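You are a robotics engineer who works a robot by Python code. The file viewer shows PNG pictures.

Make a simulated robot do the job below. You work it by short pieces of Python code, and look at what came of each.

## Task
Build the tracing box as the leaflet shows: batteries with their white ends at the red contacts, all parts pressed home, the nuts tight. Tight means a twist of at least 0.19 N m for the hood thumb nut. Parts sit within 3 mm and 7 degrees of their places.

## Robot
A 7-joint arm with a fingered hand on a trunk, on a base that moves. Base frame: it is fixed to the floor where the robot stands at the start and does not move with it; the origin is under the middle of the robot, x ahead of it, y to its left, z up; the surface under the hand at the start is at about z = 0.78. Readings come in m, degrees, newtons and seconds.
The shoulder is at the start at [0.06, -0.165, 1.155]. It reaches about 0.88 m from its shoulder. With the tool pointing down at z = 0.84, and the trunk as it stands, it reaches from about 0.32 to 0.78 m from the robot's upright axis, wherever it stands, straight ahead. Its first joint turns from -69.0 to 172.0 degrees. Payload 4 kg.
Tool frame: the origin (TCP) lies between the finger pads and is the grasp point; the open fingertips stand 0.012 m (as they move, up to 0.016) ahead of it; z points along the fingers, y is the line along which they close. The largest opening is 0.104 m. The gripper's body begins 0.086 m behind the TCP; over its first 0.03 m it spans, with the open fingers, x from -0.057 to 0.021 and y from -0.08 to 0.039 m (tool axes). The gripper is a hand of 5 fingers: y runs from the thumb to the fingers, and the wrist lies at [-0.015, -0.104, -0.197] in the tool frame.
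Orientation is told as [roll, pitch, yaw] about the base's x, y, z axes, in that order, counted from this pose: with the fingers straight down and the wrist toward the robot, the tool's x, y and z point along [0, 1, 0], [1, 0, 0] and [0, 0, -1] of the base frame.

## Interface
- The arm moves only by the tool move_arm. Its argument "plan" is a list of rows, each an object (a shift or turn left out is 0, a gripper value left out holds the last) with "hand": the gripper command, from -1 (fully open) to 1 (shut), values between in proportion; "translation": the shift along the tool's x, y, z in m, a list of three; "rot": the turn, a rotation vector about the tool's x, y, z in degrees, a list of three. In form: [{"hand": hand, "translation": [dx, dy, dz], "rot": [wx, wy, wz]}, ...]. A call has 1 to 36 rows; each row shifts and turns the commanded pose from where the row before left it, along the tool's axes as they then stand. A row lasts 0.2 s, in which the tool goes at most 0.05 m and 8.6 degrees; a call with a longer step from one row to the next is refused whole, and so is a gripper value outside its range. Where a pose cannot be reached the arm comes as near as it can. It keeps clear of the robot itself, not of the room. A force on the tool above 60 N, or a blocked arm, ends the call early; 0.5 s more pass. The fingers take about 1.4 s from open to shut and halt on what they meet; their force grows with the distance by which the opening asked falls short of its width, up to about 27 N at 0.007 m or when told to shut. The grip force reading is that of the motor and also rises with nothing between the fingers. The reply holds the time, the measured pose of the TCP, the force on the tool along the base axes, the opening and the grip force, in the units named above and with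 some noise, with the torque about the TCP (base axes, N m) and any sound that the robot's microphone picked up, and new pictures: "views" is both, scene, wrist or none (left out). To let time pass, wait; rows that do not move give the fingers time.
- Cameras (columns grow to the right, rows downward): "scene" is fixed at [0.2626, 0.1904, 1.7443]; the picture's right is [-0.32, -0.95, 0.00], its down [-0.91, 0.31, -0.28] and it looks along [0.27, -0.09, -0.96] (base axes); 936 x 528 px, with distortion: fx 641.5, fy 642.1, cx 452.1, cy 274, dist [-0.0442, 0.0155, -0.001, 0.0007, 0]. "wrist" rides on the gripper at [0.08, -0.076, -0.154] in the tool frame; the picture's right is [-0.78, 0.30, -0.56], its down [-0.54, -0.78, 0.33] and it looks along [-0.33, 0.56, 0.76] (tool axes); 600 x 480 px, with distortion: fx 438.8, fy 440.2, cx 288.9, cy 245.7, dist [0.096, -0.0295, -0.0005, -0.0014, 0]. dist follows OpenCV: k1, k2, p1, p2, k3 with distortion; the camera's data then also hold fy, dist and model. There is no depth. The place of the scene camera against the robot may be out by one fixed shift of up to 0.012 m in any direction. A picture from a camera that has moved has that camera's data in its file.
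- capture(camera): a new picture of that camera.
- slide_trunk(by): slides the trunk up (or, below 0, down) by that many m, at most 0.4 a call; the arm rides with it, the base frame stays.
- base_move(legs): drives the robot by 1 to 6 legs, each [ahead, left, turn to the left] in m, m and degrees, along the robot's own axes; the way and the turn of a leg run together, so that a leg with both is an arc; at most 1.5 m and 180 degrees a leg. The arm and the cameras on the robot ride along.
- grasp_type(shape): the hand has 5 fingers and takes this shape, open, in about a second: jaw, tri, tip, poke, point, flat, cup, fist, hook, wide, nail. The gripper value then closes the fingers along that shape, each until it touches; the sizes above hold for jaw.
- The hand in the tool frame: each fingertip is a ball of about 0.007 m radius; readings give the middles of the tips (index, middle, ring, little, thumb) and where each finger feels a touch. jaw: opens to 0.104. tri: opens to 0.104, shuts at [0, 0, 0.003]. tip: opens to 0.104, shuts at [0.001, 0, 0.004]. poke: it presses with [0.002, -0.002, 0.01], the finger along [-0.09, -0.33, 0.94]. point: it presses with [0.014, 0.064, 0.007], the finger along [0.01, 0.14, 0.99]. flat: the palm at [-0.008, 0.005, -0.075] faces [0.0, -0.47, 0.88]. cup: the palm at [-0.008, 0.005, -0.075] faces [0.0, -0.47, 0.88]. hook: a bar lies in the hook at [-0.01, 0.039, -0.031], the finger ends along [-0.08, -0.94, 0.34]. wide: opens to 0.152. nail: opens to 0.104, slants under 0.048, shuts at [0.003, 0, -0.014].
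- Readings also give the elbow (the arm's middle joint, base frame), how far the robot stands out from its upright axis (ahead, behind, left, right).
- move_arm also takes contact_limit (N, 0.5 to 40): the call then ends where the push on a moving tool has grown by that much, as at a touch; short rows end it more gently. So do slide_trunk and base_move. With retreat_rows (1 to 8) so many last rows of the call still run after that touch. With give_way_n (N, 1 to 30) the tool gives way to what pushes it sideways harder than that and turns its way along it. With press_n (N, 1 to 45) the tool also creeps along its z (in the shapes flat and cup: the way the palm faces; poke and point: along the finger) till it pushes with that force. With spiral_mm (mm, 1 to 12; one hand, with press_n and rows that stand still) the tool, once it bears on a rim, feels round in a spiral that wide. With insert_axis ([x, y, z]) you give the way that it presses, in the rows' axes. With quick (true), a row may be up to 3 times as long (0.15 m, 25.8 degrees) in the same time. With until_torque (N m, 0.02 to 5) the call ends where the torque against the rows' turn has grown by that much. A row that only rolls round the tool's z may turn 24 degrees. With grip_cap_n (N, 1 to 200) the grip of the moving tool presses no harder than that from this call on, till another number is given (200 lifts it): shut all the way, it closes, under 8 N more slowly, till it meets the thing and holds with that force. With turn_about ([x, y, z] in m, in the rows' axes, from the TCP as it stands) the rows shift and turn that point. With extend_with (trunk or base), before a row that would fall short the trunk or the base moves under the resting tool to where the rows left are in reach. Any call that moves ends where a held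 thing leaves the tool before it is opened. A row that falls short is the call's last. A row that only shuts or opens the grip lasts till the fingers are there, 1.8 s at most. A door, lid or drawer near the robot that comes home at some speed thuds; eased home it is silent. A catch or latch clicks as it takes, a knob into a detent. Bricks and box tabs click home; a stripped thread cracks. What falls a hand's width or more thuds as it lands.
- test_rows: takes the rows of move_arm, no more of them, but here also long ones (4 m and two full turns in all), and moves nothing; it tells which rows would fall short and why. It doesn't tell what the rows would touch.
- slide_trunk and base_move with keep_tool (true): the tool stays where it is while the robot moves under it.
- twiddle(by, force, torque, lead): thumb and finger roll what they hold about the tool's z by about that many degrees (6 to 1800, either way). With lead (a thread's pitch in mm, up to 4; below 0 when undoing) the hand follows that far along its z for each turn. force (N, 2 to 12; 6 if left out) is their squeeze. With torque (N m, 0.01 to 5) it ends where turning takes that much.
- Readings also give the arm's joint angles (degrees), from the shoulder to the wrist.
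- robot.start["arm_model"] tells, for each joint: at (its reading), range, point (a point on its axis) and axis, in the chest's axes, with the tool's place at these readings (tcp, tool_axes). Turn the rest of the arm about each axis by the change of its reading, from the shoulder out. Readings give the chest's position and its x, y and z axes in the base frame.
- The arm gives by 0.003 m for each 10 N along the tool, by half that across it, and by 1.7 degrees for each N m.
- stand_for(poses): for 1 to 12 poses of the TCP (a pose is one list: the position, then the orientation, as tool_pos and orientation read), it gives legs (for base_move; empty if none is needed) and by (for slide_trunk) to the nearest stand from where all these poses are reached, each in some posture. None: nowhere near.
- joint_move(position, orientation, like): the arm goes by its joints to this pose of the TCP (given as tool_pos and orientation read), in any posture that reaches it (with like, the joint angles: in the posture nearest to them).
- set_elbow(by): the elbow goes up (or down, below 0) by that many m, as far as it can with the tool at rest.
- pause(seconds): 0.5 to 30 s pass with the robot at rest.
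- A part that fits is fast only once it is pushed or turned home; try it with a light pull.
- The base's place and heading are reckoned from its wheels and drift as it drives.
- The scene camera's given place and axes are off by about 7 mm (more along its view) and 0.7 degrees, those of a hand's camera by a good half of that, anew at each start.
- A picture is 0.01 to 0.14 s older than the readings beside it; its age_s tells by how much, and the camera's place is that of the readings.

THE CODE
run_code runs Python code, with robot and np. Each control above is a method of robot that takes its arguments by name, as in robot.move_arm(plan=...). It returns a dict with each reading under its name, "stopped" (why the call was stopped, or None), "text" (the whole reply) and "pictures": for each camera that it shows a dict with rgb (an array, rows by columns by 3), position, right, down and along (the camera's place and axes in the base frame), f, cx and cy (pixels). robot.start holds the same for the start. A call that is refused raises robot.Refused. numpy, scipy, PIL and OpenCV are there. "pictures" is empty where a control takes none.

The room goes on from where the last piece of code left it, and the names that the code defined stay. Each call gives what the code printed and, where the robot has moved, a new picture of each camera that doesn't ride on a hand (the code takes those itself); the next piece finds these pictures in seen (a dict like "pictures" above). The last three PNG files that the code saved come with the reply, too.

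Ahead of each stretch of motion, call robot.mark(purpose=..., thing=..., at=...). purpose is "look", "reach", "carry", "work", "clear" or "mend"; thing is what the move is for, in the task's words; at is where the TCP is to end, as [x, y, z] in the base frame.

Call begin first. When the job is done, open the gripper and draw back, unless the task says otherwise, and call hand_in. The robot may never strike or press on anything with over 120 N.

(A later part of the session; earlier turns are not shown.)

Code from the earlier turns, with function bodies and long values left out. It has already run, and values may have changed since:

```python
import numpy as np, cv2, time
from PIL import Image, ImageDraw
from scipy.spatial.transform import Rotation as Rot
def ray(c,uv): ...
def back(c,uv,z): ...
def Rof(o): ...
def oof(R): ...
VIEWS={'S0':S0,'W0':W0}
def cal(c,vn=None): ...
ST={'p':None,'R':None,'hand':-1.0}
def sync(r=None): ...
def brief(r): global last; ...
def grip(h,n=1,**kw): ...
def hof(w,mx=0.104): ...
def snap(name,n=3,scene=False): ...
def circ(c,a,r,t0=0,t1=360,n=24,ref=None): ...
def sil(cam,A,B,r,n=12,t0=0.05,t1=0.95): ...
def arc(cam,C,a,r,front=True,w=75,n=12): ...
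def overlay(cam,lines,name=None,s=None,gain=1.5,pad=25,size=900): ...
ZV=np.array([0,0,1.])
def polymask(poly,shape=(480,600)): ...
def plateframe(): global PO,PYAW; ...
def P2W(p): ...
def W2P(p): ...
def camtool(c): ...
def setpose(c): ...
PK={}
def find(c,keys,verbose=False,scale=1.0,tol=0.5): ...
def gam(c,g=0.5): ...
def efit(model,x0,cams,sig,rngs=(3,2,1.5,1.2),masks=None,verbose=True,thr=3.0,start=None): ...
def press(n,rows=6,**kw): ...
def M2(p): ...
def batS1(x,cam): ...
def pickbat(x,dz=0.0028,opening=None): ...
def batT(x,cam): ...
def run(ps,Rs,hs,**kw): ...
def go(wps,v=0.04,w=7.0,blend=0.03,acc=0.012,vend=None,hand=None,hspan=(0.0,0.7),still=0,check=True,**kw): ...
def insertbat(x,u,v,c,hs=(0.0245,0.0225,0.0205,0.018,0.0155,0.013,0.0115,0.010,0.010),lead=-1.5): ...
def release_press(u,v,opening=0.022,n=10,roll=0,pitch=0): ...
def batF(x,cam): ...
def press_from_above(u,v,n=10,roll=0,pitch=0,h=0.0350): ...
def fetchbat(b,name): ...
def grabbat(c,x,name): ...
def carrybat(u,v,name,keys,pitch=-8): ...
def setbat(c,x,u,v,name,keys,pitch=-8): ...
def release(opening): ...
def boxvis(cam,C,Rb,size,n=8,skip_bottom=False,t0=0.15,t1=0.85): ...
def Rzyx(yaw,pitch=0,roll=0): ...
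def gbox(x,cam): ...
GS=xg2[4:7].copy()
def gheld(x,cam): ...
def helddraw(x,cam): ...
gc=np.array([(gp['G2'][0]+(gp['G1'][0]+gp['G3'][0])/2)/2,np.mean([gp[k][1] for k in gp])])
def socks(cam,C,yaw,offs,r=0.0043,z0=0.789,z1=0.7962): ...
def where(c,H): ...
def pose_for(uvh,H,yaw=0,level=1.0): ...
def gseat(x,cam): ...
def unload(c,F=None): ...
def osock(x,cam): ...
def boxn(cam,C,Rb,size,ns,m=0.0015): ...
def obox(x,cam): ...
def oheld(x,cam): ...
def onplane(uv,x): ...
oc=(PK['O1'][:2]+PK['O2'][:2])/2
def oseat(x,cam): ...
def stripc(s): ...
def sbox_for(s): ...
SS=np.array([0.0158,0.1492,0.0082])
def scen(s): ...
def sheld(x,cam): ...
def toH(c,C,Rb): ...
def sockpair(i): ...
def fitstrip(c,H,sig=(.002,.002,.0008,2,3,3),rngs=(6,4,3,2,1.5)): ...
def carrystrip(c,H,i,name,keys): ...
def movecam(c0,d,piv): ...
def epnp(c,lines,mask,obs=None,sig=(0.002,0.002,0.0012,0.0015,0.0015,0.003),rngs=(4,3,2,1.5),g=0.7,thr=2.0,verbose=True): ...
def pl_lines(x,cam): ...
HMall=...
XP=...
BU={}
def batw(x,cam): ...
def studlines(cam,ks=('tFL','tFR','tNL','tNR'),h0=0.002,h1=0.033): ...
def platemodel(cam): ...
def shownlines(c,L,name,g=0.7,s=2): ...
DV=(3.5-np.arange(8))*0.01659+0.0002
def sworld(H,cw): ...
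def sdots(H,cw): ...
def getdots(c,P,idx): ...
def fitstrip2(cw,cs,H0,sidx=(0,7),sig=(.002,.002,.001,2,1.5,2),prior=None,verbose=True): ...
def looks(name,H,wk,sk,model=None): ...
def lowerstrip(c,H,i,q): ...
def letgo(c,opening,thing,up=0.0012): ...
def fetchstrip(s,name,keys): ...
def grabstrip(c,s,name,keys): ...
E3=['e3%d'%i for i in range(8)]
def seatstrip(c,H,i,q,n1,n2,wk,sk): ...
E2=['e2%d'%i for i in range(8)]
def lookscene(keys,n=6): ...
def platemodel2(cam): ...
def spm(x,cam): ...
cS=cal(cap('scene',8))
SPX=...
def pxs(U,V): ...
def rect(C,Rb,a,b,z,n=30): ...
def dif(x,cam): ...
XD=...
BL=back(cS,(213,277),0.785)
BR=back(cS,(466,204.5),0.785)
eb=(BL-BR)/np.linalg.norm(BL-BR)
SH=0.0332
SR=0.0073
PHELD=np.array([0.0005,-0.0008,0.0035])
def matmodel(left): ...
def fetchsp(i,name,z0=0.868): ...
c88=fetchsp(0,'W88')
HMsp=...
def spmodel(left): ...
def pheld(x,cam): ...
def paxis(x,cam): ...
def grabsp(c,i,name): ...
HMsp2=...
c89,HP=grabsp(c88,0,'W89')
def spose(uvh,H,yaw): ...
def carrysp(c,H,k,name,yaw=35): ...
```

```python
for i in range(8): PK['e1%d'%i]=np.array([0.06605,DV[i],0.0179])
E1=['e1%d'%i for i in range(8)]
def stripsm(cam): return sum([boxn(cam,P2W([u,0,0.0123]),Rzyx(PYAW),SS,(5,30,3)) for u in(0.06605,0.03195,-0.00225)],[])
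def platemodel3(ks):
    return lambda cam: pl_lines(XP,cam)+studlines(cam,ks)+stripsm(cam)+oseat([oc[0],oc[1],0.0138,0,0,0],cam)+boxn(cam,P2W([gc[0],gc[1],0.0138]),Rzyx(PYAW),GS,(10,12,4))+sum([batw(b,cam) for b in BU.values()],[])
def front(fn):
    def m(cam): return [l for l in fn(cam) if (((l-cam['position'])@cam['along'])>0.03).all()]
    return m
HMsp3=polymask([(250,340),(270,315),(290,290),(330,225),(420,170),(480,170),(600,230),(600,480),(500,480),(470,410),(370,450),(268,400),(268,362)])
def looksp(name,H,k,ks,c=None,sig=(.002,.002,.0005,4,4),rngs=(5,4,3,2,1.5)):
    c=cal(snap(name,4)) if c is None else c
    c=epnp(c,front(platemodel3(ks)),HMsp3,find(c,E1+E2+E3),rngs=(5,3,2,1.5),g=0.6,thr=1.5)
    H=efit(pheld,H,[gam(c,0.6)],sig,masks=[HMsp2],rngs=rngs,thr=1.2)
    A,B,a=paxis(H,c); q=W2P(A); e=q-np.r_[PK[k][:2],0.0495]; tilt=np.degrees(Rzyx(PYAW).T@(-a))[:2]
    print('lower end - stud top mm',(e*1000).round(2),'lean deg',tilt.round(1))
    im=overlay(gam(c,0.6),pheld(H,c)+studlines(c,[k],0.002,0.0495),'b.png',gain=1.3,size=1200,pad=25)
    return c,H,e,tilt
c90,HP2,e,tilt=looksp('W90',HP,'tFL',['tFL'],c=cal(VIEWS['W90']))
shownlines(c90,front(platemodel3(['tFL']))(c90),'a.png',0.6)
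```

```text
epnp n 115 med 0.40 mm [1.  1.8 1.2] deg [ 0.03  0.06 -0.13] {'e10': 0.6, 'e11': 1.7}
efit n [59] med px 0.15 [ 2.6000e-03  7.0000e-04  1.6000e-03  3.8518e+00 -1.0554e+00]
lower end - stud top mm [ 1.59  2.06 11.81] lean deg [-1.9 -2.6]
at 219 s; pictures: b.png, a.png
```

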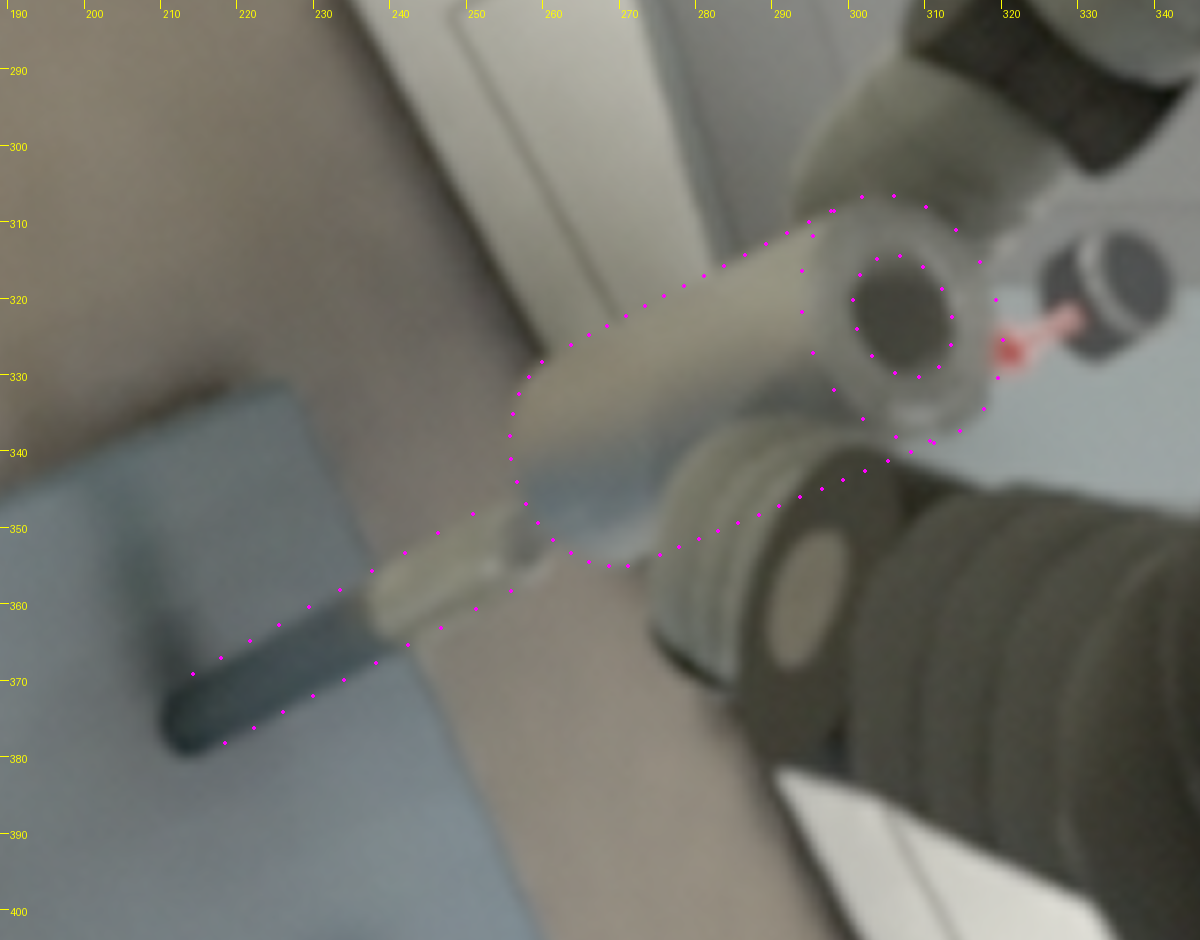

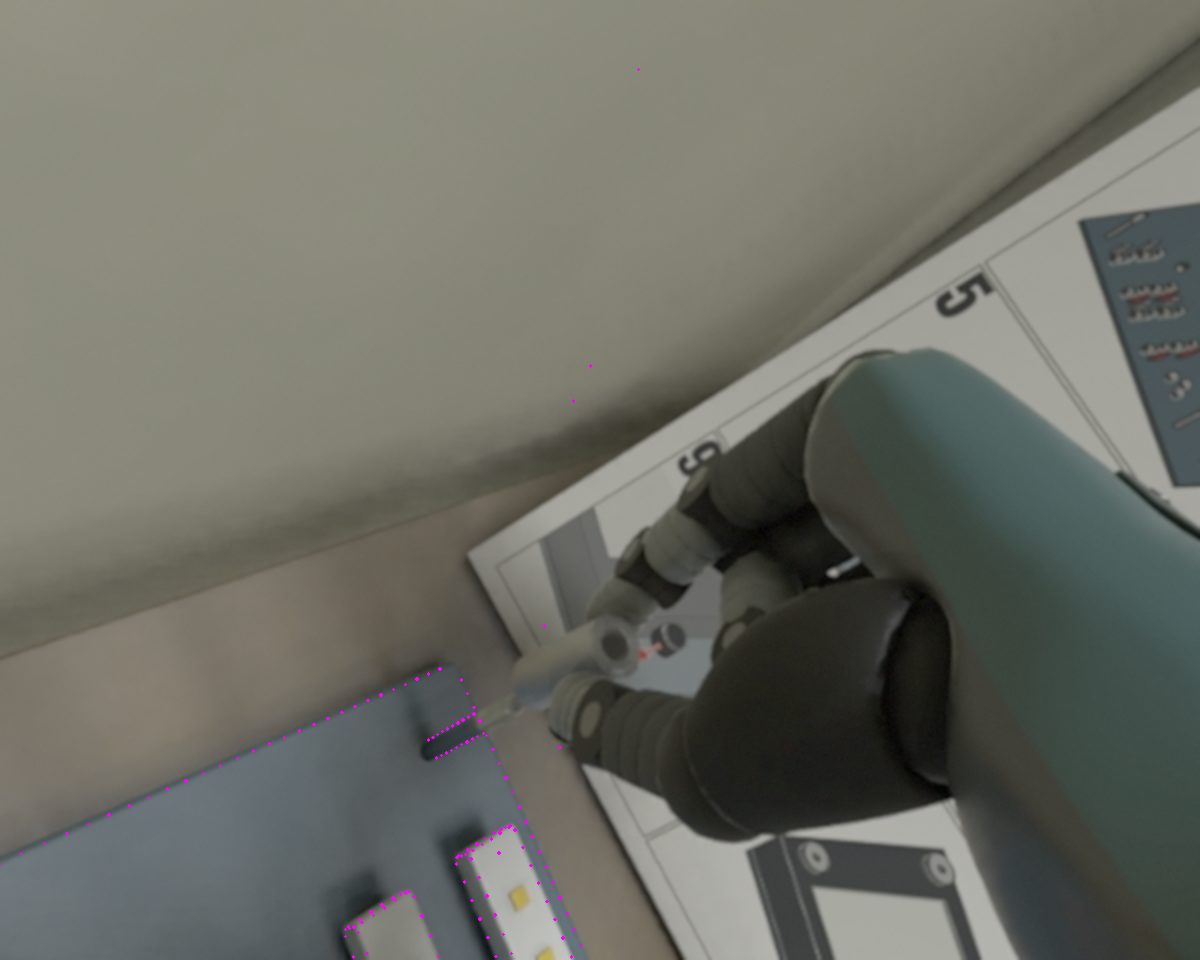

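```python
def alignsp(c,H,k,name,ks,gap=0.003):
    setpose(c); yaw=oof(ST['R'])[2]; t,Rn=spose([PK[k][0],PK[k][1],0.0495+gap],H,yaw)
    r=go([(t,Rn)],v=0.006,w=2.5,acc=0.004,still=1,check=False)
    return looksp(name,H,k,ks,sig=(.001,.001,.0002,2,2),rngs=(3,2,1.5))
def slidesp(c,H,k,e,name,ks):
    setpose(c); R=ST['R']; p0=ST['p'].copy(); d=-Rzyx(PYAW)@np.r_[e[:2],0]*0.8
    hs_=[e[2]*0.7,e[2]*0.3,-0.001,-0.004,-0.008,-0.013,-0.018,-0.023,-0.028,-0.033,-0.038,-0.043,-0.047,-0.050,-0.052]
    ps=[p0+d+ZV*(h-e[2]) for h in hs_]
    r=run(ps,[R]*len(ps),[None]*len(ps),contact_limit=3.5)
    return looksp(name,H,k,ks,sig=(.002,.002,.001,3,3))
c91,HP2,e,tilt=alignsp(c90,HP2,'tFL','W91',['tFL'])
if np.hypot(*e[:2])<0.0016: c92,HP3,e,tilt=slidesp(c91,HP2,'tFL',e,'W92',[])
```

```text
tool in map [0.6121 0.3991 0.878 ] [ 1.76 -7.04 34.7 ]  reading-map mm [-0.9 -1.5 -3.4]
time_s: 220.0 | tool_pos: [0.6096, 0.3979, 0.8673] | orientation: [1.0, -4.2, 35.1] | wrist_force: [0.6, 0.5, -0.1] | torque: [0.0, -0.03, 0.02] | opening: 0.0092 | gripper_force: 5.7 | fingertips: [[0.0007, 0.0129, 0.0043], [-0.008, -0.0028, -0.0578], [-0.0249, -0.0055, -0.0651], [-0.037, -0.0061, -0.0698], [0.0015, -0.0105, 0.0026]] | touch: [[0.0013, 0.0079, 0.0037], -, -, -, [0.0023, -0.0063, 0.0038]] | joint angles: [77.0, 2.2, -90.4, 80.8, 45.5, -58.6, 54.4] | elbow: [0.4402, 0.0062, 1.0807] | joints allow a turn about the tool's z of: [80.0, -90.0]
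   err mm [-1.8 -0.5 -2. ] deg [ 0.15 -0.32  0.43]
mount [ 0.0801 -0.0744 -0.1533] [ 0.   -0.1   0.21]
epnp n 132 med 0.36 mm [ 0.3 -0.3  1.8] deg [ 0.04  0.05 -0.13] {'e10': 0.1, 'e11': 0.3}
efit n [54] med px 0.22 [ 2.7000e-03  8.0000e-04  1.7000e-03  4.5081e+00 -7.6640e-01]
lower end - stud top mm [-0.95  0.51  1.64] lean deg [ 0.6 -0.2]
tool in map [0.6108 0.3987 0.868 ] [ 1.27 -4.2  34.84]  reading-map mm [-1.2 -0.8 -0.7]
time_s: 223.7 | tool_pos: [0.611, 0.3974, 0.8166] | orientation: [1.0, -4.2, 35.1] | wrist_force: [-0.9, -0.3, -0.9] | torque: [-0.01, 0.02, -0.02] | opening: 0.008 | gripper_force: 5.3 | fingertips: [[0.0007, 0.0129, 0.0043], [-0.008, -0.0028, -0.0578], [-0.0249, -0.0055, -0.0651], [-0.037, -0.0061, -0.0698], [-0.0007, -0.0108, 0.0028]] | touch: [[0.0002, 0.0084, 0.004], -, -, -, [0.001, -0.0055, 0.004]] | joint angles: [72.4, 1.4, -93.0, 77.2, 41.0, -54.2, 55.3] | elbow: [0.4357, 0.0114, 1.0519] | joints allow a turn about the tool's z of: [70.0, -90.0] | stopped in row 15: the force on the tool changed by as much as was asked; the commanded pose now lies on the row's line, as far along as the tool got
   err mm [-0.5 -0.9  2.3] deg [-0.22 -0.15  0.24]
mount [ 0.0801 -0.0754 -0.1538] [-0.07 -0.06  0.07]
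epnp n 75 med 0.27 mm [-0.4  0.8  2.6] deg [ 0.05  0.04 -0.21] {'e11': 1.8, 'e20': 1.4}
efit n [56] med px 0.23 [ 2.2000e-03  1.2000e-03  1.9000e-03  4.7469e+00 -9.4710e-01]
lower end - stud top mm [ -0.29  -0.12 -48.01] lean deg [0.6 0.3]
at 224 s; pictures: scene, b.png
```

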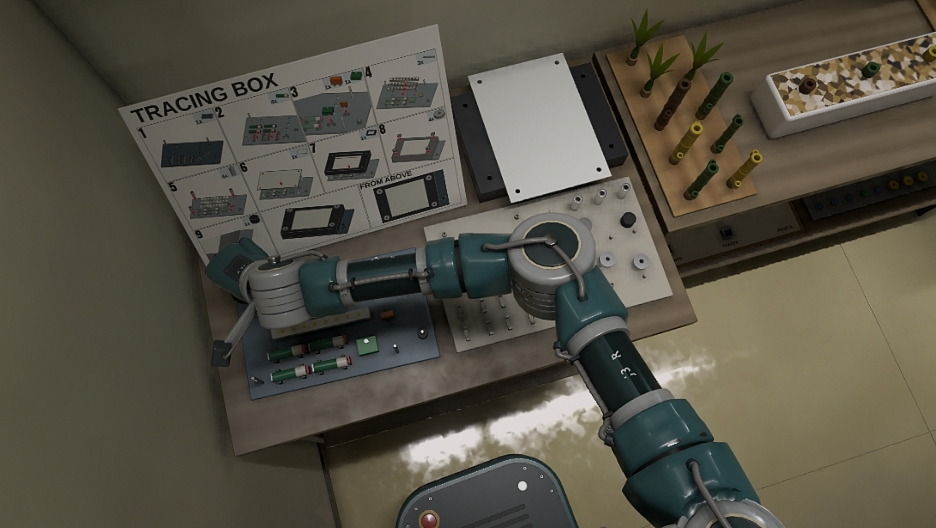

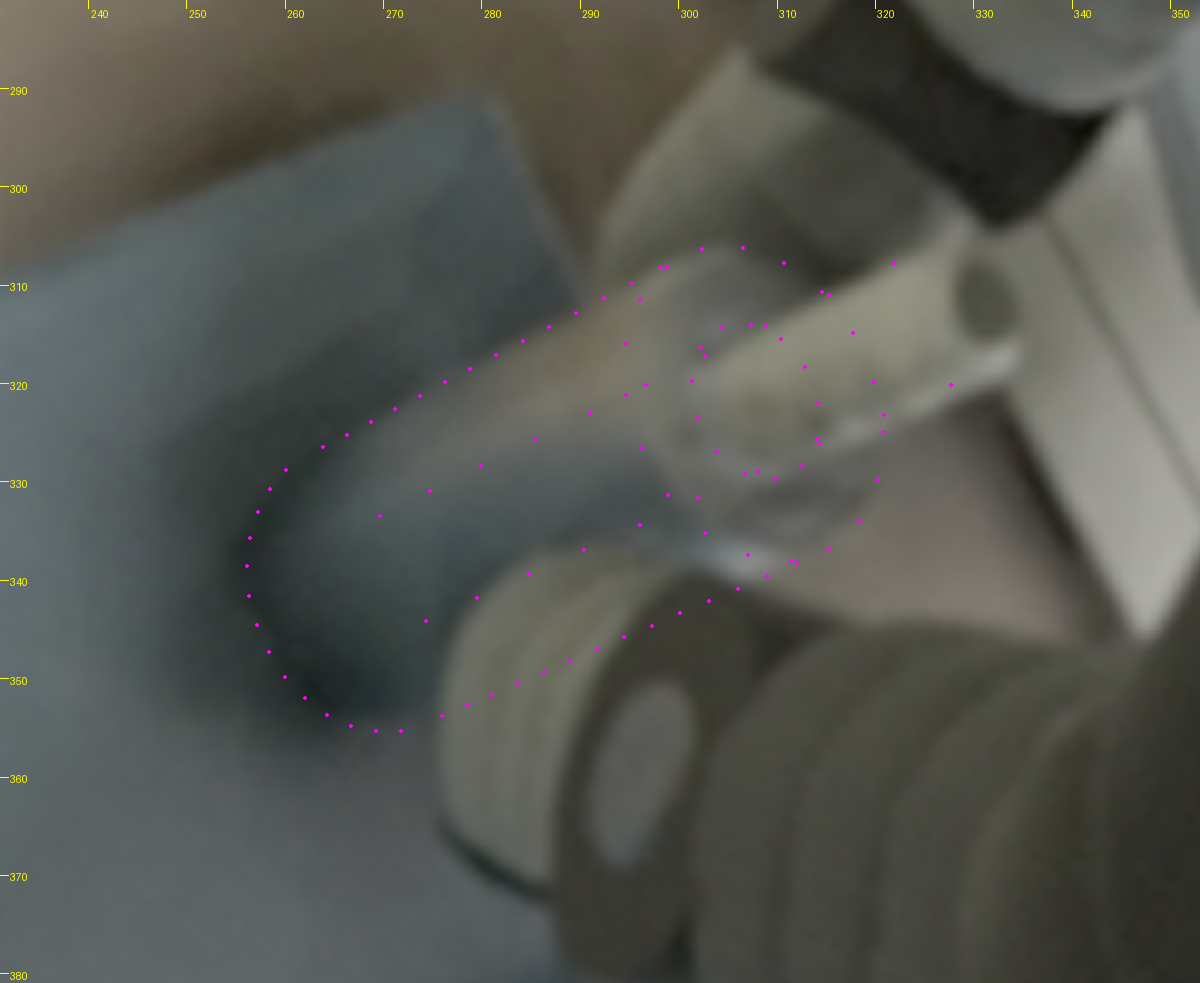

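```python
robot.mark(purpose='work',thing='spacer',at=[0.611,0.3974,0.816])
r=press(8,rows=4,grip_cap_n=7)
c93,HP3,e,tilt=looksp('W93',HP3,'tFL',[],sig=(.002,.002,.001,3,3))
```

```text
time_s: 224.9 | tool_pos: [0.6115, 0.3978, 0.8117] | orientation: [1.1, -4.3, 35.1] | wrist_force: [0.6, -2.3, 4.3] | mean force: [-0.47, -1.64, 4.11] | torque: [0.0, -0.01, 0.02] | opening: 0.01 | gripper_force: 7.3 | fingertips: [[0.001, 0.0125, 0.0042], [-0.0073, -0.002, -0.0578], [-0.0248, -0.0048, -0.065], [-0.037, -0.0061, -0.0698], [-0.0007, -0.0108, 0.0028]] | touch: [[0.0019, 0.008, 0.0032], -, -, -, [0.001, -0.0055, 0.0027]] | joint angles: [71.8, 1.3, -93.1, 76.6, 40.5, -53.6, 55.2] | elbow: [0.434, 0.009, 1.0492] | joints allow a turn about the tool's z of: [70.0, -80.0]
   err mm [ 0.5  0.4 -4.9] deg [ 0.14 -0.02  0.01]
mount [ 0.0794 -0.0765 -0.1537] [-0.12  0.01  0.16]
epnp n 75 med 0.29 mm [-0.4  1.5  3.7] deg [ 0.03  0.01 -0.17] {'e11': 2.3, 'e20': 1.9}
efit n [55] med px 0.27 [ 2.4000e-03  1.6000e-03  1.9000e-03  5.8473e+00 -1.2590e+00]
lower end - stud top mm [ -0.36  -0.44 -51.83] lean deg [1.1 1.1]
at 225 s; pictures: scene, b.png
```

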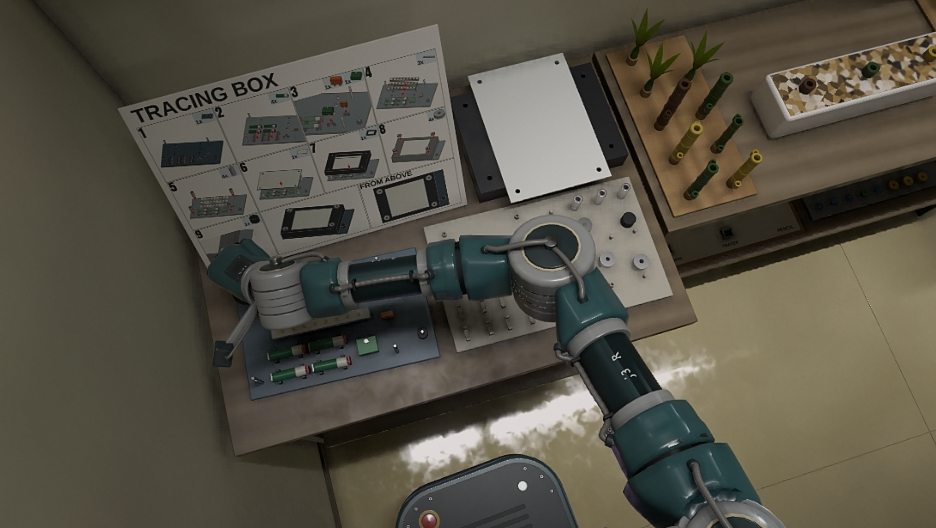

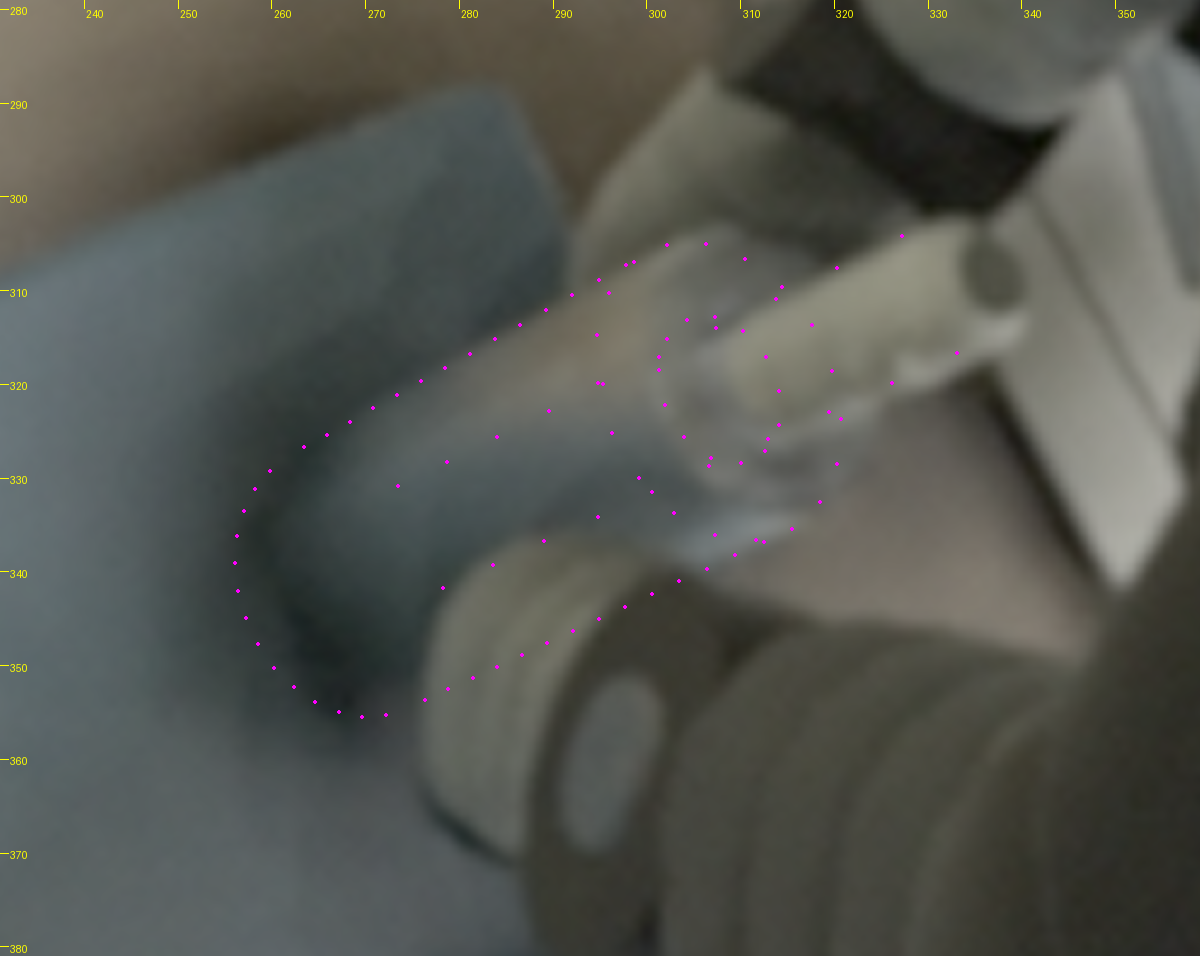

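```python
def letgo2(opening,thing,zc=0.868):
    sync(); F=np.array(last['wrist_force']); p=ST['p'].copy(); R=ST['R']
    robot.mark(purpose='clear',thing=thing,at=[float(p[0]),float(p[1]),zc])
    if np.linalg.norm(F)>2.5:
        ST['p']=p-F*np.array([0.0002,0.0002,0.0005]); return run([p,p],[R]*2,[None,hof(opening)])
    return grip(hof(opening))
r=letgo2(0.027,'spacer')
if r['opening']>0.02:
    c94=fetchsp(1,'W94')
    c95,HP=grabsp(c94,1,'W95')
```

```text
time_s: 226.5 | tool_pos: [0.611, 0.398, 0.8128] | orientation: [1.0, -4.2, 35.1] | wrist_force: [-0.1, -0.4, -0.7] | torque: [0.0, 0.03, 0.0] | opening: 0.0279 | gripper_force: 0.0 | fingertips: [[0.0005, 0.0205, 0.0039], [-0.0085, -0.0035, -0.0488], [-0.0256, -0.0071, -0.0582], [-0.036, -0.0087, -0.0631], [-0.0002, -0.0219, 0.0035]] | joint angles: [71.8, 1.2, -93.0, 76.7, 40.5, -54.0, 55.3] | elbow: [0.4316, 0.0125, 1.0493] | joints allow a turn about the tool's z of: [70.0, -90.0]
   err mm [-0.5  0.2  1.1] deg [-0.14  0.02 -0.01]
time_s: 230.5 | tool_pos: [0.5802, -0.1306, 0.8378] | orientation: [0.4, -3.1, 64.8] | wrist_force: [0.1, -0.8, 1.1] | torque: [-0.02, 0.01, 0.01] | opening: 0.0245 | gripper_force: 0.0 | fingertips: [[-0.0006, 0.02, 0.0033], [-0.0083, -0.0044, -0.0465], [-0.0251, -0.0075, -0.0563], [-0.0362, -0.008, -0.0623], [-0.0003, -0.0195, 0.0033]] | joint angles: [69.1, 69.4, -83.9, 86.4, 119.8, -52.7, -63.6] | elbow: [0.2431, -0.3143, 1.1083] | joints allow a turn about the tool's z of: [200.0, -130.0]
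   err mm [-1.6  0.6 -4.2] deg [ 0.26  0.32 -0.18]
mount [ 0.0799 -0.0776 -0.1549] [ 0.09  0.01 -0.05]
epnp n 118 med 0.30 mm [-0.9  1.  -0.2] deg [ 0.    0.02 -0.06] {}
[ 0.57880729 -0.13093579  0.83821025]
epnp n 113 med 0.42 mm [-0.4 -0.2  0.5] deg [ 0.   -0.   -0.01] {}
tool in map [ 0.5784 -0.1312  0.8388] [ 0.4  -3.15 64.82]  reading-map mm [ 1.8  0.6 -1. ]
time_s: 231.7 | tool_pos: [0.5841, -0.1332, 0.8205] | orientation: [0.0, -3.1, 64.7] | wrist_force: [0.2, -0.2, -0.9] | torque: [0.0, 0.01, 0.01] | opening: 0.0245 | gripper_force: 0.1 | fingertips: [[-0.0006, 0.02, 0.0033], [-0.0083, -0.0044, -0.0465], [-0.0251, -0.0075, -0.0563], [-0.0362, -0.008, -0.0623], [-0.0003, -0.0195, 0.0033]] | joint angles: [67.1, 67.9, -83.7, 84.3, 120.2, -51.2, -65.8] | elbow: [0.2457, -0.3105, 1.1055] | joints allow a turn about the tool's z of: [30.0, -130.0]
   err mm [ 2.3 -2.   1.8] deg [ 0.09 -0.04 -0.3 ]
mount [ 0.0798 -0.0748 -0.1539] [ 0.19 -0.02 -0.08]
epnp n 108 med 0.37 mm [-1.8  0.3  0.6] deg [-0. -0. -0.] {}
off mm [ 1.3 -0.3  2.1] [ 8.77959994e-03 -3.20334637e+00  6.48707157e+01]
tool in map [ 0.5831 -0.1316  0.8209] [ 1.000e-02 -3.200e+00  6.487e+01]  reading-map mm [ 1.  -1.6 -0.4]
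time_s: 233.4 | tool_pos: [0.583, -0.1326, 0.82] | orientation: [0.0, -3.1, 64.7] | wrist_force: [-0.1, 0.3, -0.7] | torque: [-0.05, 0.02, 0.02] | opening: 0.0071 | gripper_force: 5.4 | fingertips: [[0.001, 0.0118, 0.004], [-0.0081, -0.0045, -0.0531], [-0.0252, -0.0065, -0.0609], [-0.0354, -0.0087, -0.0668], [-0.0006, -0.0129, 0.0029]] | touch: [[0.001, 0.0078, 0.0038], -, -, -, [0.0011, -0.0068, 0.0032]] | joint angles: [66.9, 68.0, -83.7, 84.5, 120.1, -51.0, -65.7] | elbow: [0.2467, -0.3111, 1.1059] | joints allow a turn about the tool's z of: [30.0, -130.0]
   err mm [ 0.8 -1.3  0.6] deg [-0.1   0.04 -0.17]
mount [ 0.081  -0.0757 -0.1523] [ 0.1   0.01 -0.13]
efit n [59] med px 0.25 [ 1.5000e-03 -9.0000e-04  3.2000e-03  4.8131e+00 -5.4410e-01]
at 233 s; pictures: scene, a.png, b.png
```

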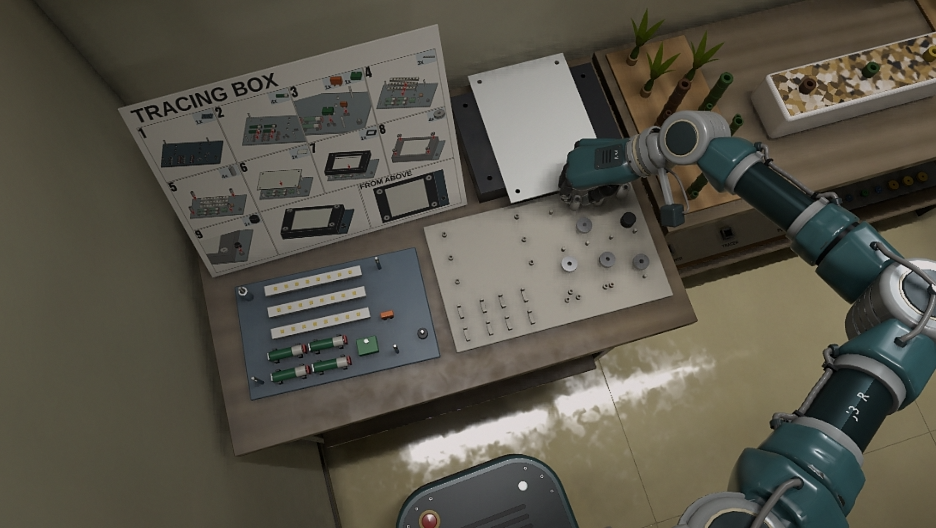

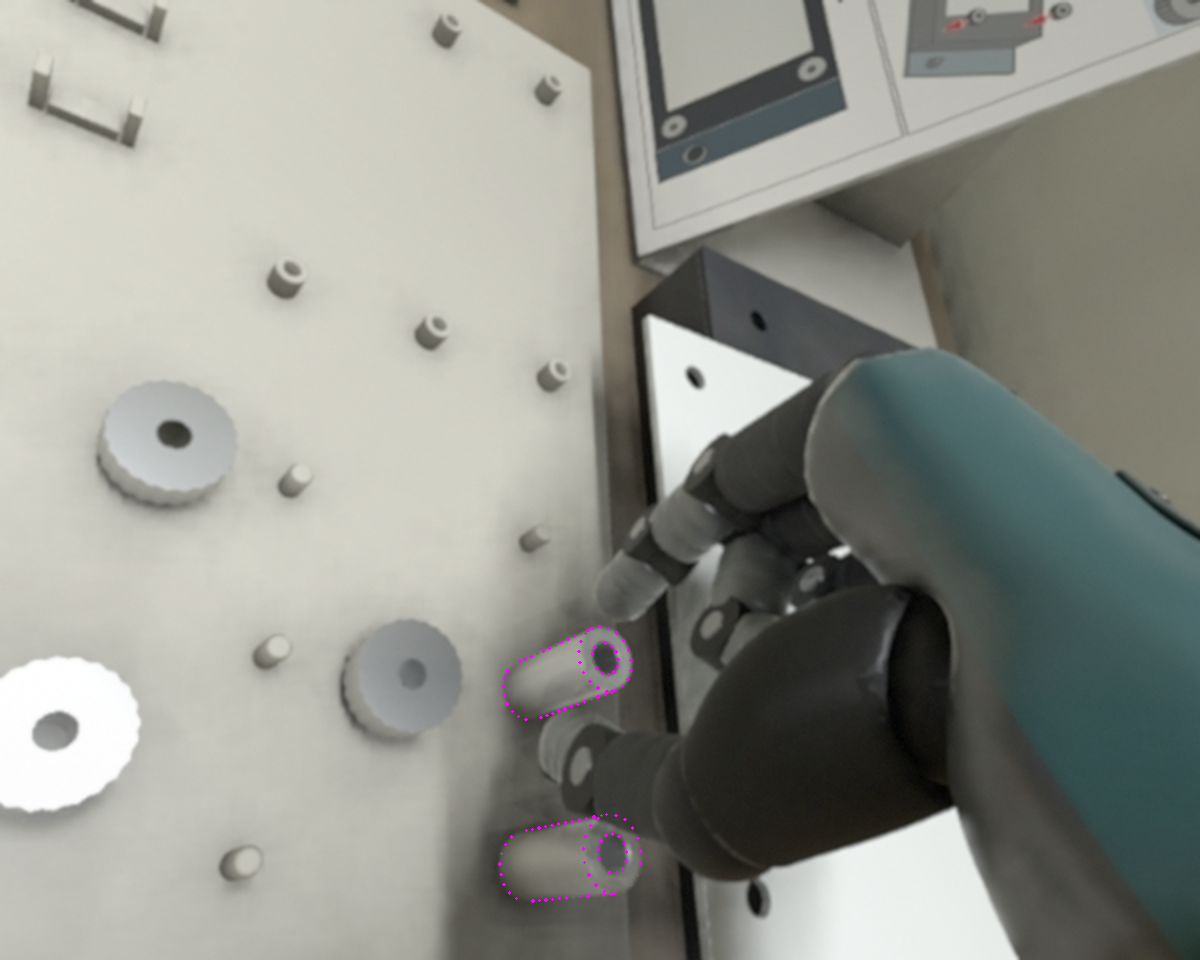

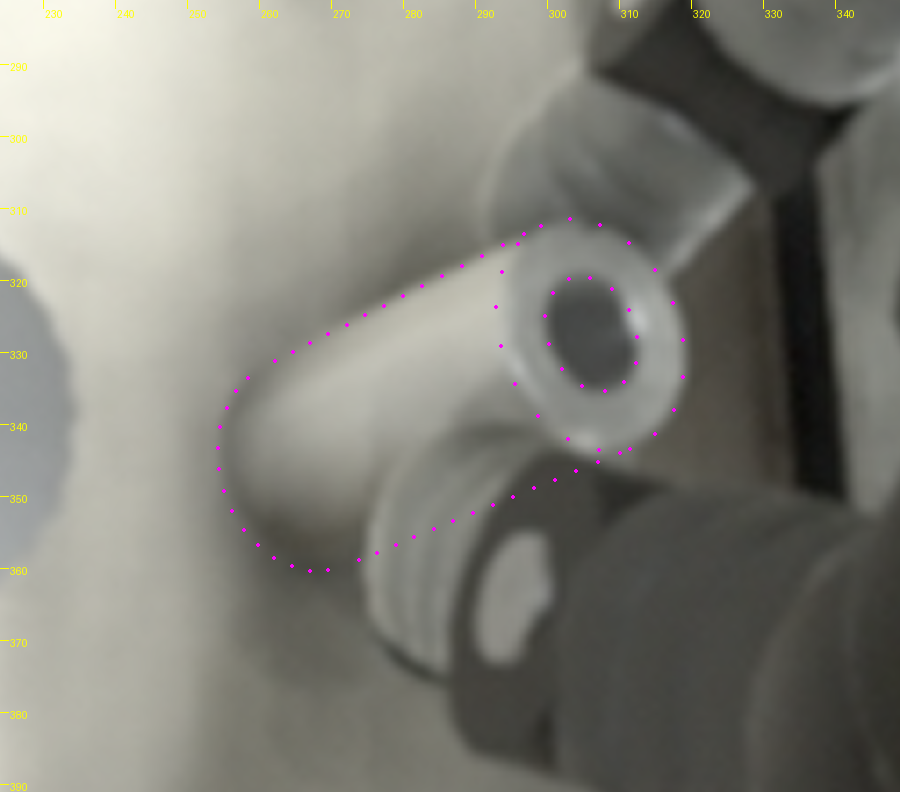

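```python
def placesp(c,HP,k,n,ks):
    c=carrysp(c,HP,k,'W%d'%n)
    c,H,e,tilt=looksp('W%d'%n,HP,k,ks,c=c)
    if np.hypot(*e[:2])>0.006 or np.abs(tilt).max()>8: return c,H,e,False
    if np.hypot(*e[:2])>0.0012 or np.abs(tilt).max()>2:
        c,H,e,tilt=alignsp(c,H,k,'W%da'%n,ks,gap=0.0035)
        if np.hypot(*e[:2])>0.0018: return c,H,e,False
    c,H,e,tilt=slidesp(c,H,k,e,'W%db'%n,[])
    return c,H,e,e[2]<-0.046
c96,HP3,e,ok=placesp(c95,HP,'tNL',96,['tNL','tFL']); print(ok)
```

```text
time_s: 238.0 | tool_pos: [0.4752, 0.4136, 0.8691] | orientation: [0.2, -4.9, 35.4] | wrist_force: [-0.3, 0.5, 0.0] | torque: [-0.01, -0.01, 0.03] | opening: 0.0083 | gripper_force: 4.2 | fingertips: [[0.0016, 0.0106, 0.0038], [-0.0084, -0.003, -0.0537], [-0.025, -0.0059, -0.0621], [-0.0363, -0.0064, -0.068], [-0.0006, -0.0129, 0.0029]] | touch: [[0.0009, 0.0072, 0.0038], -, -, -, [0.0007, -0.0064, 0.0041]] | joint angles: [71.3, 0.3, -91.1, 102.6, 32.3, -76.9, 70.5] | elbow: [0.4317, 0.0152, 1.0486] | joints allow a turn about the tool's z of: [80.0, -150.0]
   err mm [-1.7 -1.2 -5.9] deg [-0.23 -0.27  0.39]
mount [ 0.0825 -0.0751 -0.1545] [-0.06  0.05  0.03]
epnp n 159 med 0.37 mm [0.8 0.2 1.3] deg [0.03 0.04 0.19] {'e14': 0.0, 'e15': 0.1, 'e24': 0.1, 'e33': 0.2}
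efit n [56] med px 0.23 [ 1.9000e-03 -1.2000e-03  3.5000e-03  5.8182e+00  1.9510e-01]
lower end - stud top mm [-2.74  0.79  2.45] lean deg [1.  0.3]
tool in map [0.4752 0.4158 0.8708] [ 0.21 -4.87 35.52]  reading-map mm [-0.  -2.2 -1.7]
time_s: 238.9 | tool_pos: [0.4768, 0.4137, 0.871] | orientation: [-0.1, -5.6, 35.5] | wrist_force: [-0.2, -0.2, 0.3] | torque: [-0.01, -0.02, 0.01] | opening: 0.0078 | gripper_force: 5.1 | fingertips: [[0.0016, 0.0106, 0.0038], [-0.0074, -0.0033, -0.0563], [-0.0248, -0.0043, -0.0631], [-0.0358, -0.006, -0.0686], [-0.0006, -0.0129, 0.0029]] | touch: [[0.0015, 0.0065, 0.004], -, -, -, [0.0009, -0.0067, 0.0032]] | joint angles: [71.5, 0.6, -91.1, 102.9, 31.8, -77.0, 70.5] | elbow: [0.4326, 0.0127, 1.0484] | joints allow a turn about the tool's z of: [80.0, -150.0]
   err mm [-0.5 -0.9 -0.9] deg [-0.05  0.23 -0.02]
mount [ 0.0794 -0.0748 -0.1562] [-0.2   0.1  -0.06]
epnp n 168 med 0.36 mm [-0.5  1.6 -0.3] deg [0.08 0.08 0.17] {'e14': 0.1, 'e15': 0.1, 'e24': 0.1, 'e33': 0.2}
efit n [57] med px 0.24 [ 1.8000e-03 -8.0000e-04  3.5000e-03  4.7858e+00 -3.9050e-01]
lower end - stud top mm [ 0.76 -0.01  4.38] lean deg [-0.9 -0.1]
tool in map [0.4774 0.4144 0.8728] [-0.15 -5.47 35.55]  reading-map mm [-0.6 -0.7 -1.8]
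time_s: 242.7 | tool_pos: [0.4758, 0.4139, 0.8188] | orientation: [-0.1, -5.6, 35.5] | wrist_force: [1.3, -0.9, 1.9] | torque: [-0.04, -0.01, 0.01] | opening: 0.008 | gripper_force: 6.0 | fingertips: [[0.0008, 0.0111, 0.0043], [-0.0081, -0.0035, -0.0574], [-0.0245, -0.005, -0.0641], [-0.0371, -0.0061, -0.0688], [-0.0006, -0.0129, 0.0029]] | touch: [[0.0002, 0.0069, 0.004], -, -, -, [0.0009, -0.0068, 0.0044]] | joint angles: [66.9, 0.6, -95.5, 99.5, 26.1, -72.6, 72.0] | elbow: [0.4199, 0.0148, 1.0209] | joints allow a turn about the tool's z of: [80.0, -140.0] | stopped in row 15: the force on the tool changed by as much as was asked; the commanded pose now lies on the row's line, as far along as the tool got
   err mm [-1.  -0.6  2.4] deg [ 0.12 -0.08 -0.05]
mount [ 0.0804 -0.0746 -0.1543] [-0.17  0.01 -0.06]
epnp n 81 med 0.50 mm [ 0.   0.5 -1. ] deg [-0.09 -0.11  0.23] {'e23': 0.1, 'e24': 0.1, 'e33': 0.2}
efit n [50] med px 0.27 [0.0000e+00 6.0000e-04 3.3000e-03 6.8351e+00 6.6340e-01]
lower end - stud top mm [  1.17  -0.53 -50.17] lean deg [1.2 0.6]
True
at 243 s; pictures: scene, a.png, b.png
```

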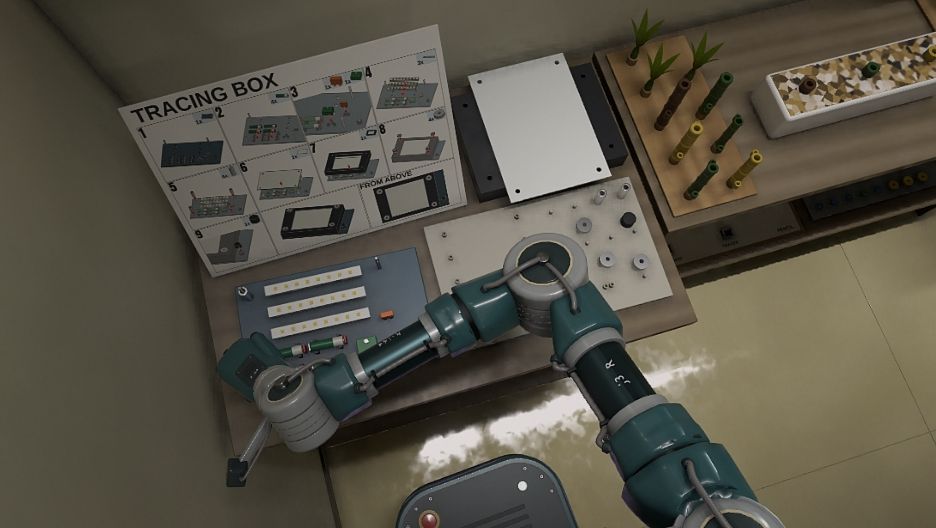

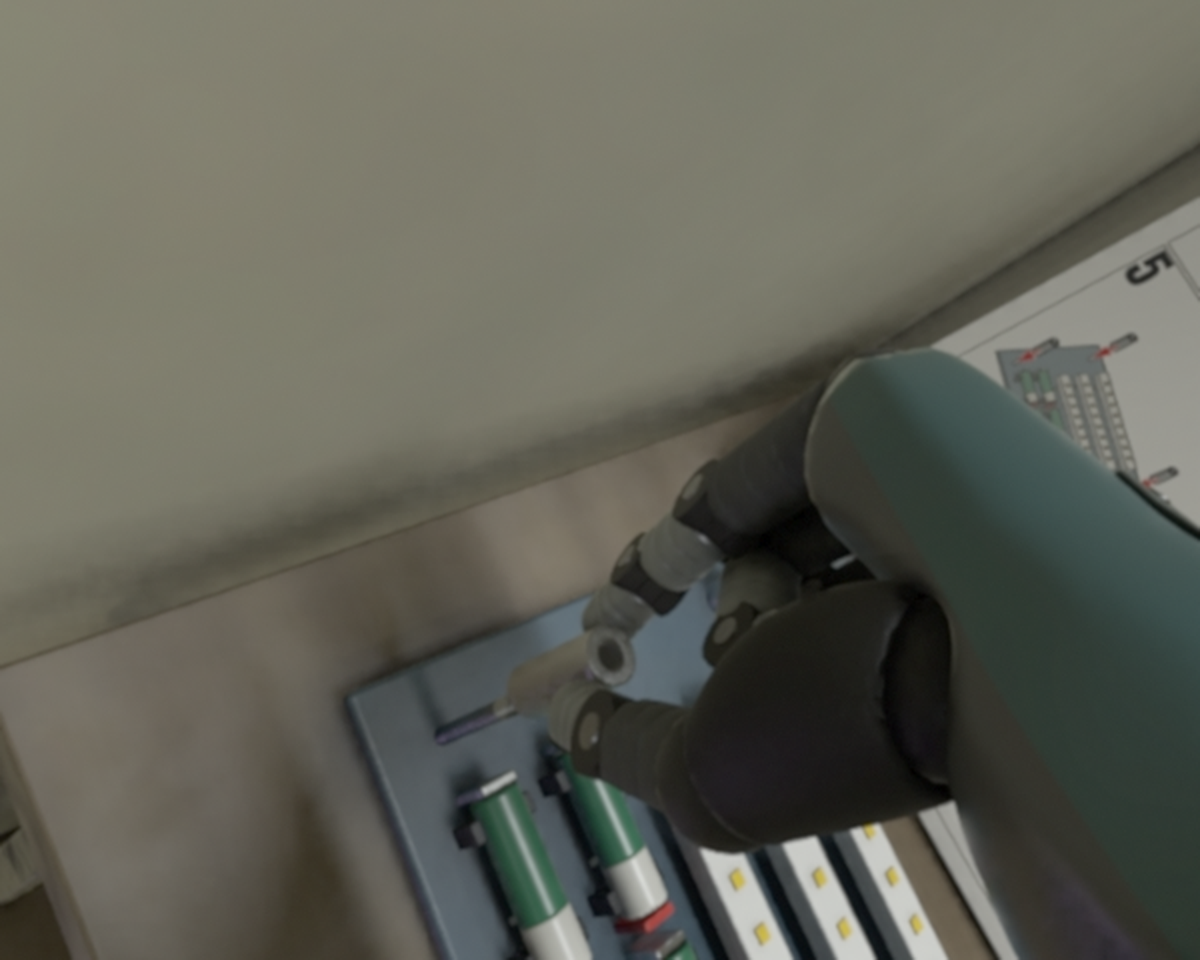

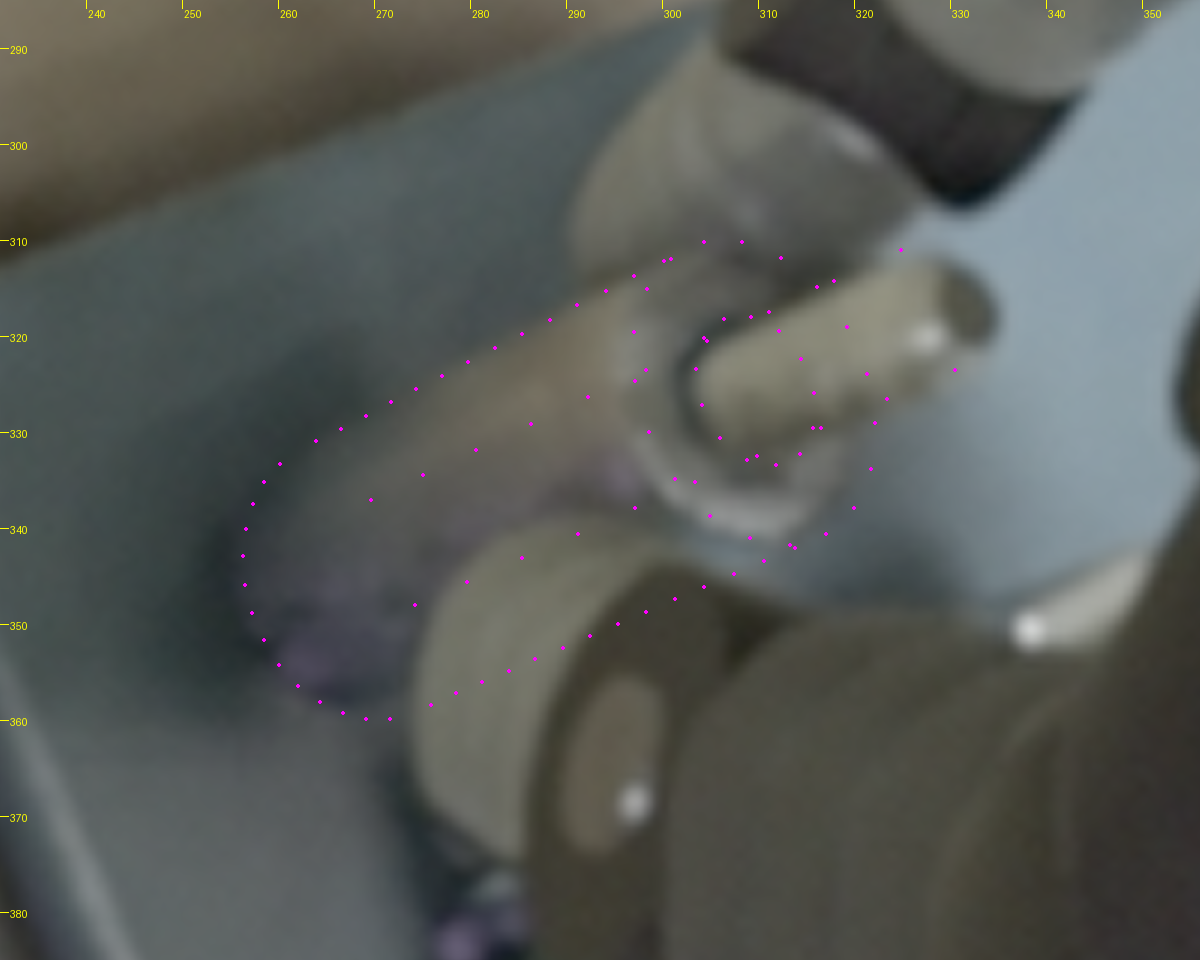

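```python
def carrysp(c,H,k,name,yaw=35):
    sync(); t,Rn=spose([PK[k][0],PK[k][1],0.0495+0.010],H,yaw)
    robot.mark(purpose='carry',thing='spacer',at=[float(v) for v in t-[0,0,0.059]])
    p0=ST['p'].copy(); zc=0.890
    r=go([([p0[0],p0[1],0.862],None),([p0[0]*0.8+t[0]*0.2-0.005,p0[1]+0.08,zc],None),([t[0],t[1]-0.03,zc],Rn),(t,Rn)],blend=0.022,acc=0.009,still=1)
    c=cal(snap(name,4)); Image.fromarray(np.clip(gam(c,0.7)['rgb'],0,255).astype(np.uint8)).resize((1200,960),Image.LANCZOS).save('a.png')
    return c
r=letgo2(0.026,'spacer')
if r['opening']>0.02:
    c97=fetchsp(2,'W97',z0=0.870)
    c98,HP=grabsp(c97,2,'W98')
```

```text
time_s: 244.4 | tool_pos: [0.4744, 0.4133, 0.8175] | orientation: [-0.1, -5.6, 35.5] | wrist_force: [-0.2, 0.2, 0.2] | mean force: [0.27, -0.17, 0.21] | torque: [0.01, 0.01, 0.04] | opening: 0.0246 | gripper_force: 0.0 | fingertips: [[-0.0003, 0.0208, 0.0041], [-0.009, -0.0044, -0.0501], [-0.0252, -0.0072, -0.0558], [-0.0367, -0.0077, -0.0632], [0.0002, -0.0213, 0.0023]] | joint angles: [66.9, 0.6, -95.5, 99.5, 26.0, -72.6, 72.0] | elbow: [0.4199, 0.0148, 1.0209] | joints allow a turn about the tool's z of: [80.0, -140.0]
   err mm [-1.4 -0.6 -1.3] deg [0. 0. 0.]
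time_s: 249.7 | tool_pos: [0.578, -0.169, 0.8426] | orientation: [-0.3, -3.0, 64.7] | wrist_force: [0.1, 0.7, 1.0] | torque: [0.03, 0.0, 0.02] | opening: 0.0234 | gripper_force: 0.1 | fingertips: [[-0.0003, 0.0208, 0.0041], [-0.0092, -0.0039, -0.0469], [-0.0255, -0.0076, -0.0545], [-0.0359, -0.0093, -0.0618], [0.0001, -0.0195, 0.0029]] | joint angles: [75.4, 71.6, -90.8, 82.8, 125.7, -54.7, -70.2] | elbow: [0.2341, -0.3182, 1.1233] | joints allow a turn about the tool's z of: [40.0, -120.0]
   err mm [-0.5  2.   0.6] deg [-0.13 -0.27 -0.32]
mount [ 0.0798 -0.0759 -0.1553] [ 0.05 -0.14  0.08]
epnp n 127 med 0.41 mm [-1.4 -0.  -0.3] deg [-0.02  0.02 -0.16] {}
[ 0.57644755 -0.16910099  0.84310413]
epnp n 108 med 0.42 mm [-0.2 -0.   0.5] deg [ 0.    0.   -0.01] {}
tool in map [ 0.5762 -0.1691  0.8436] [-0.12 -2.96 64.54]  reading-map mm [ 1.8  0.1 -1. ]
time_s: 251.3 | tool_pos: [0.5802, -0.1711, 0.8205] | orientation: [0.0, -3.0, 65.2] | wrist_force: [-0.4, -0.3, -0.2] | torque: [0.01, 0.01, -0.02] | opening: 0.0234 | gripper_force: 0.0 | fingertips: [[-0.0003, 0.0208, 0.0041], [-0.0092, -0.0039, -0.0469], [-0.0255, -0.0076, -0.0545], [-0.0359, -0.0093, -0.0618], [0.0001, -0.0195, 0.0029]] | joint angles: [72.4, 69.9, -90.5, 80.0, 127.1, -53.7, -73.7] | elbow: [0.2388, -0.3173, 1.1143] | joints allow a turn about the tool's z of: [30.0, -120.0]
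   err mm [ 1.7 -0.1  1.8] deg [-0.   0.   0.2]
mount [ 0.0799 -0.0759 -0.1553] [0.06 0.07 0.04]
epnp n 99 med 0.39 mm [-2.2  1.1 -1. ] deg [ 0.01  0.   -0.01] {}
off mm [-0.5 -0.9  1.9] [-8.07910915e-03 -3.10548969e+00  6.51685011e+01]
tool in map [ 0.5783 -0.1701  0.8207] [-1.000e-02 -3.110e+00  6.517e+01]  reading-map mm [ 1.9 -1.  -0.2]
time_s: 252.8 | tool_pos: [0.5803, -0.1717, 0.818] | orientation: [0.0, -3.0, 65.2] | wrist_force: [0.0, -0.5, 0.2] | torque: [0.01, -0.01, 0.01] | opening: 0.009 | gripper_force: 5.7 | fingertips: [[0.0012, 0.0101, 0.0031], [-0.0092, -0.0026, -0.0508], [-0.024, -0.0059, -0.0591], [-0.0361, -0.008, -0.0663], [-0.0003, -0.0139, 0.0024]] | touch: [[0.002, 0.0046, 0.0041], -, -, -, [0.0019, -0.0082, 0.0037]] | joint angles: [72.2, 69.8, -90.5, 79.8, 127.1, -53.5, -73.8] | elbow: [0.2392, -0.314, 1.1136] | joints allow a turn about the tool's z of: [30.0, -120.0]
   err mm [ 1.9 -1.  -1.3] deg [-0.09  0.05  0.03]
mount [ 0.0794 -0.0756 -0.154 ] [ 0.05  0.09 -0.08]
efit n [58] med px 0.37 [ 1.7000e-03 -2.0000e-03  2.6000e-03  5.0489e+00  1.9408e+00]
at 253 s; pictures: scene, a.png, b.png
```

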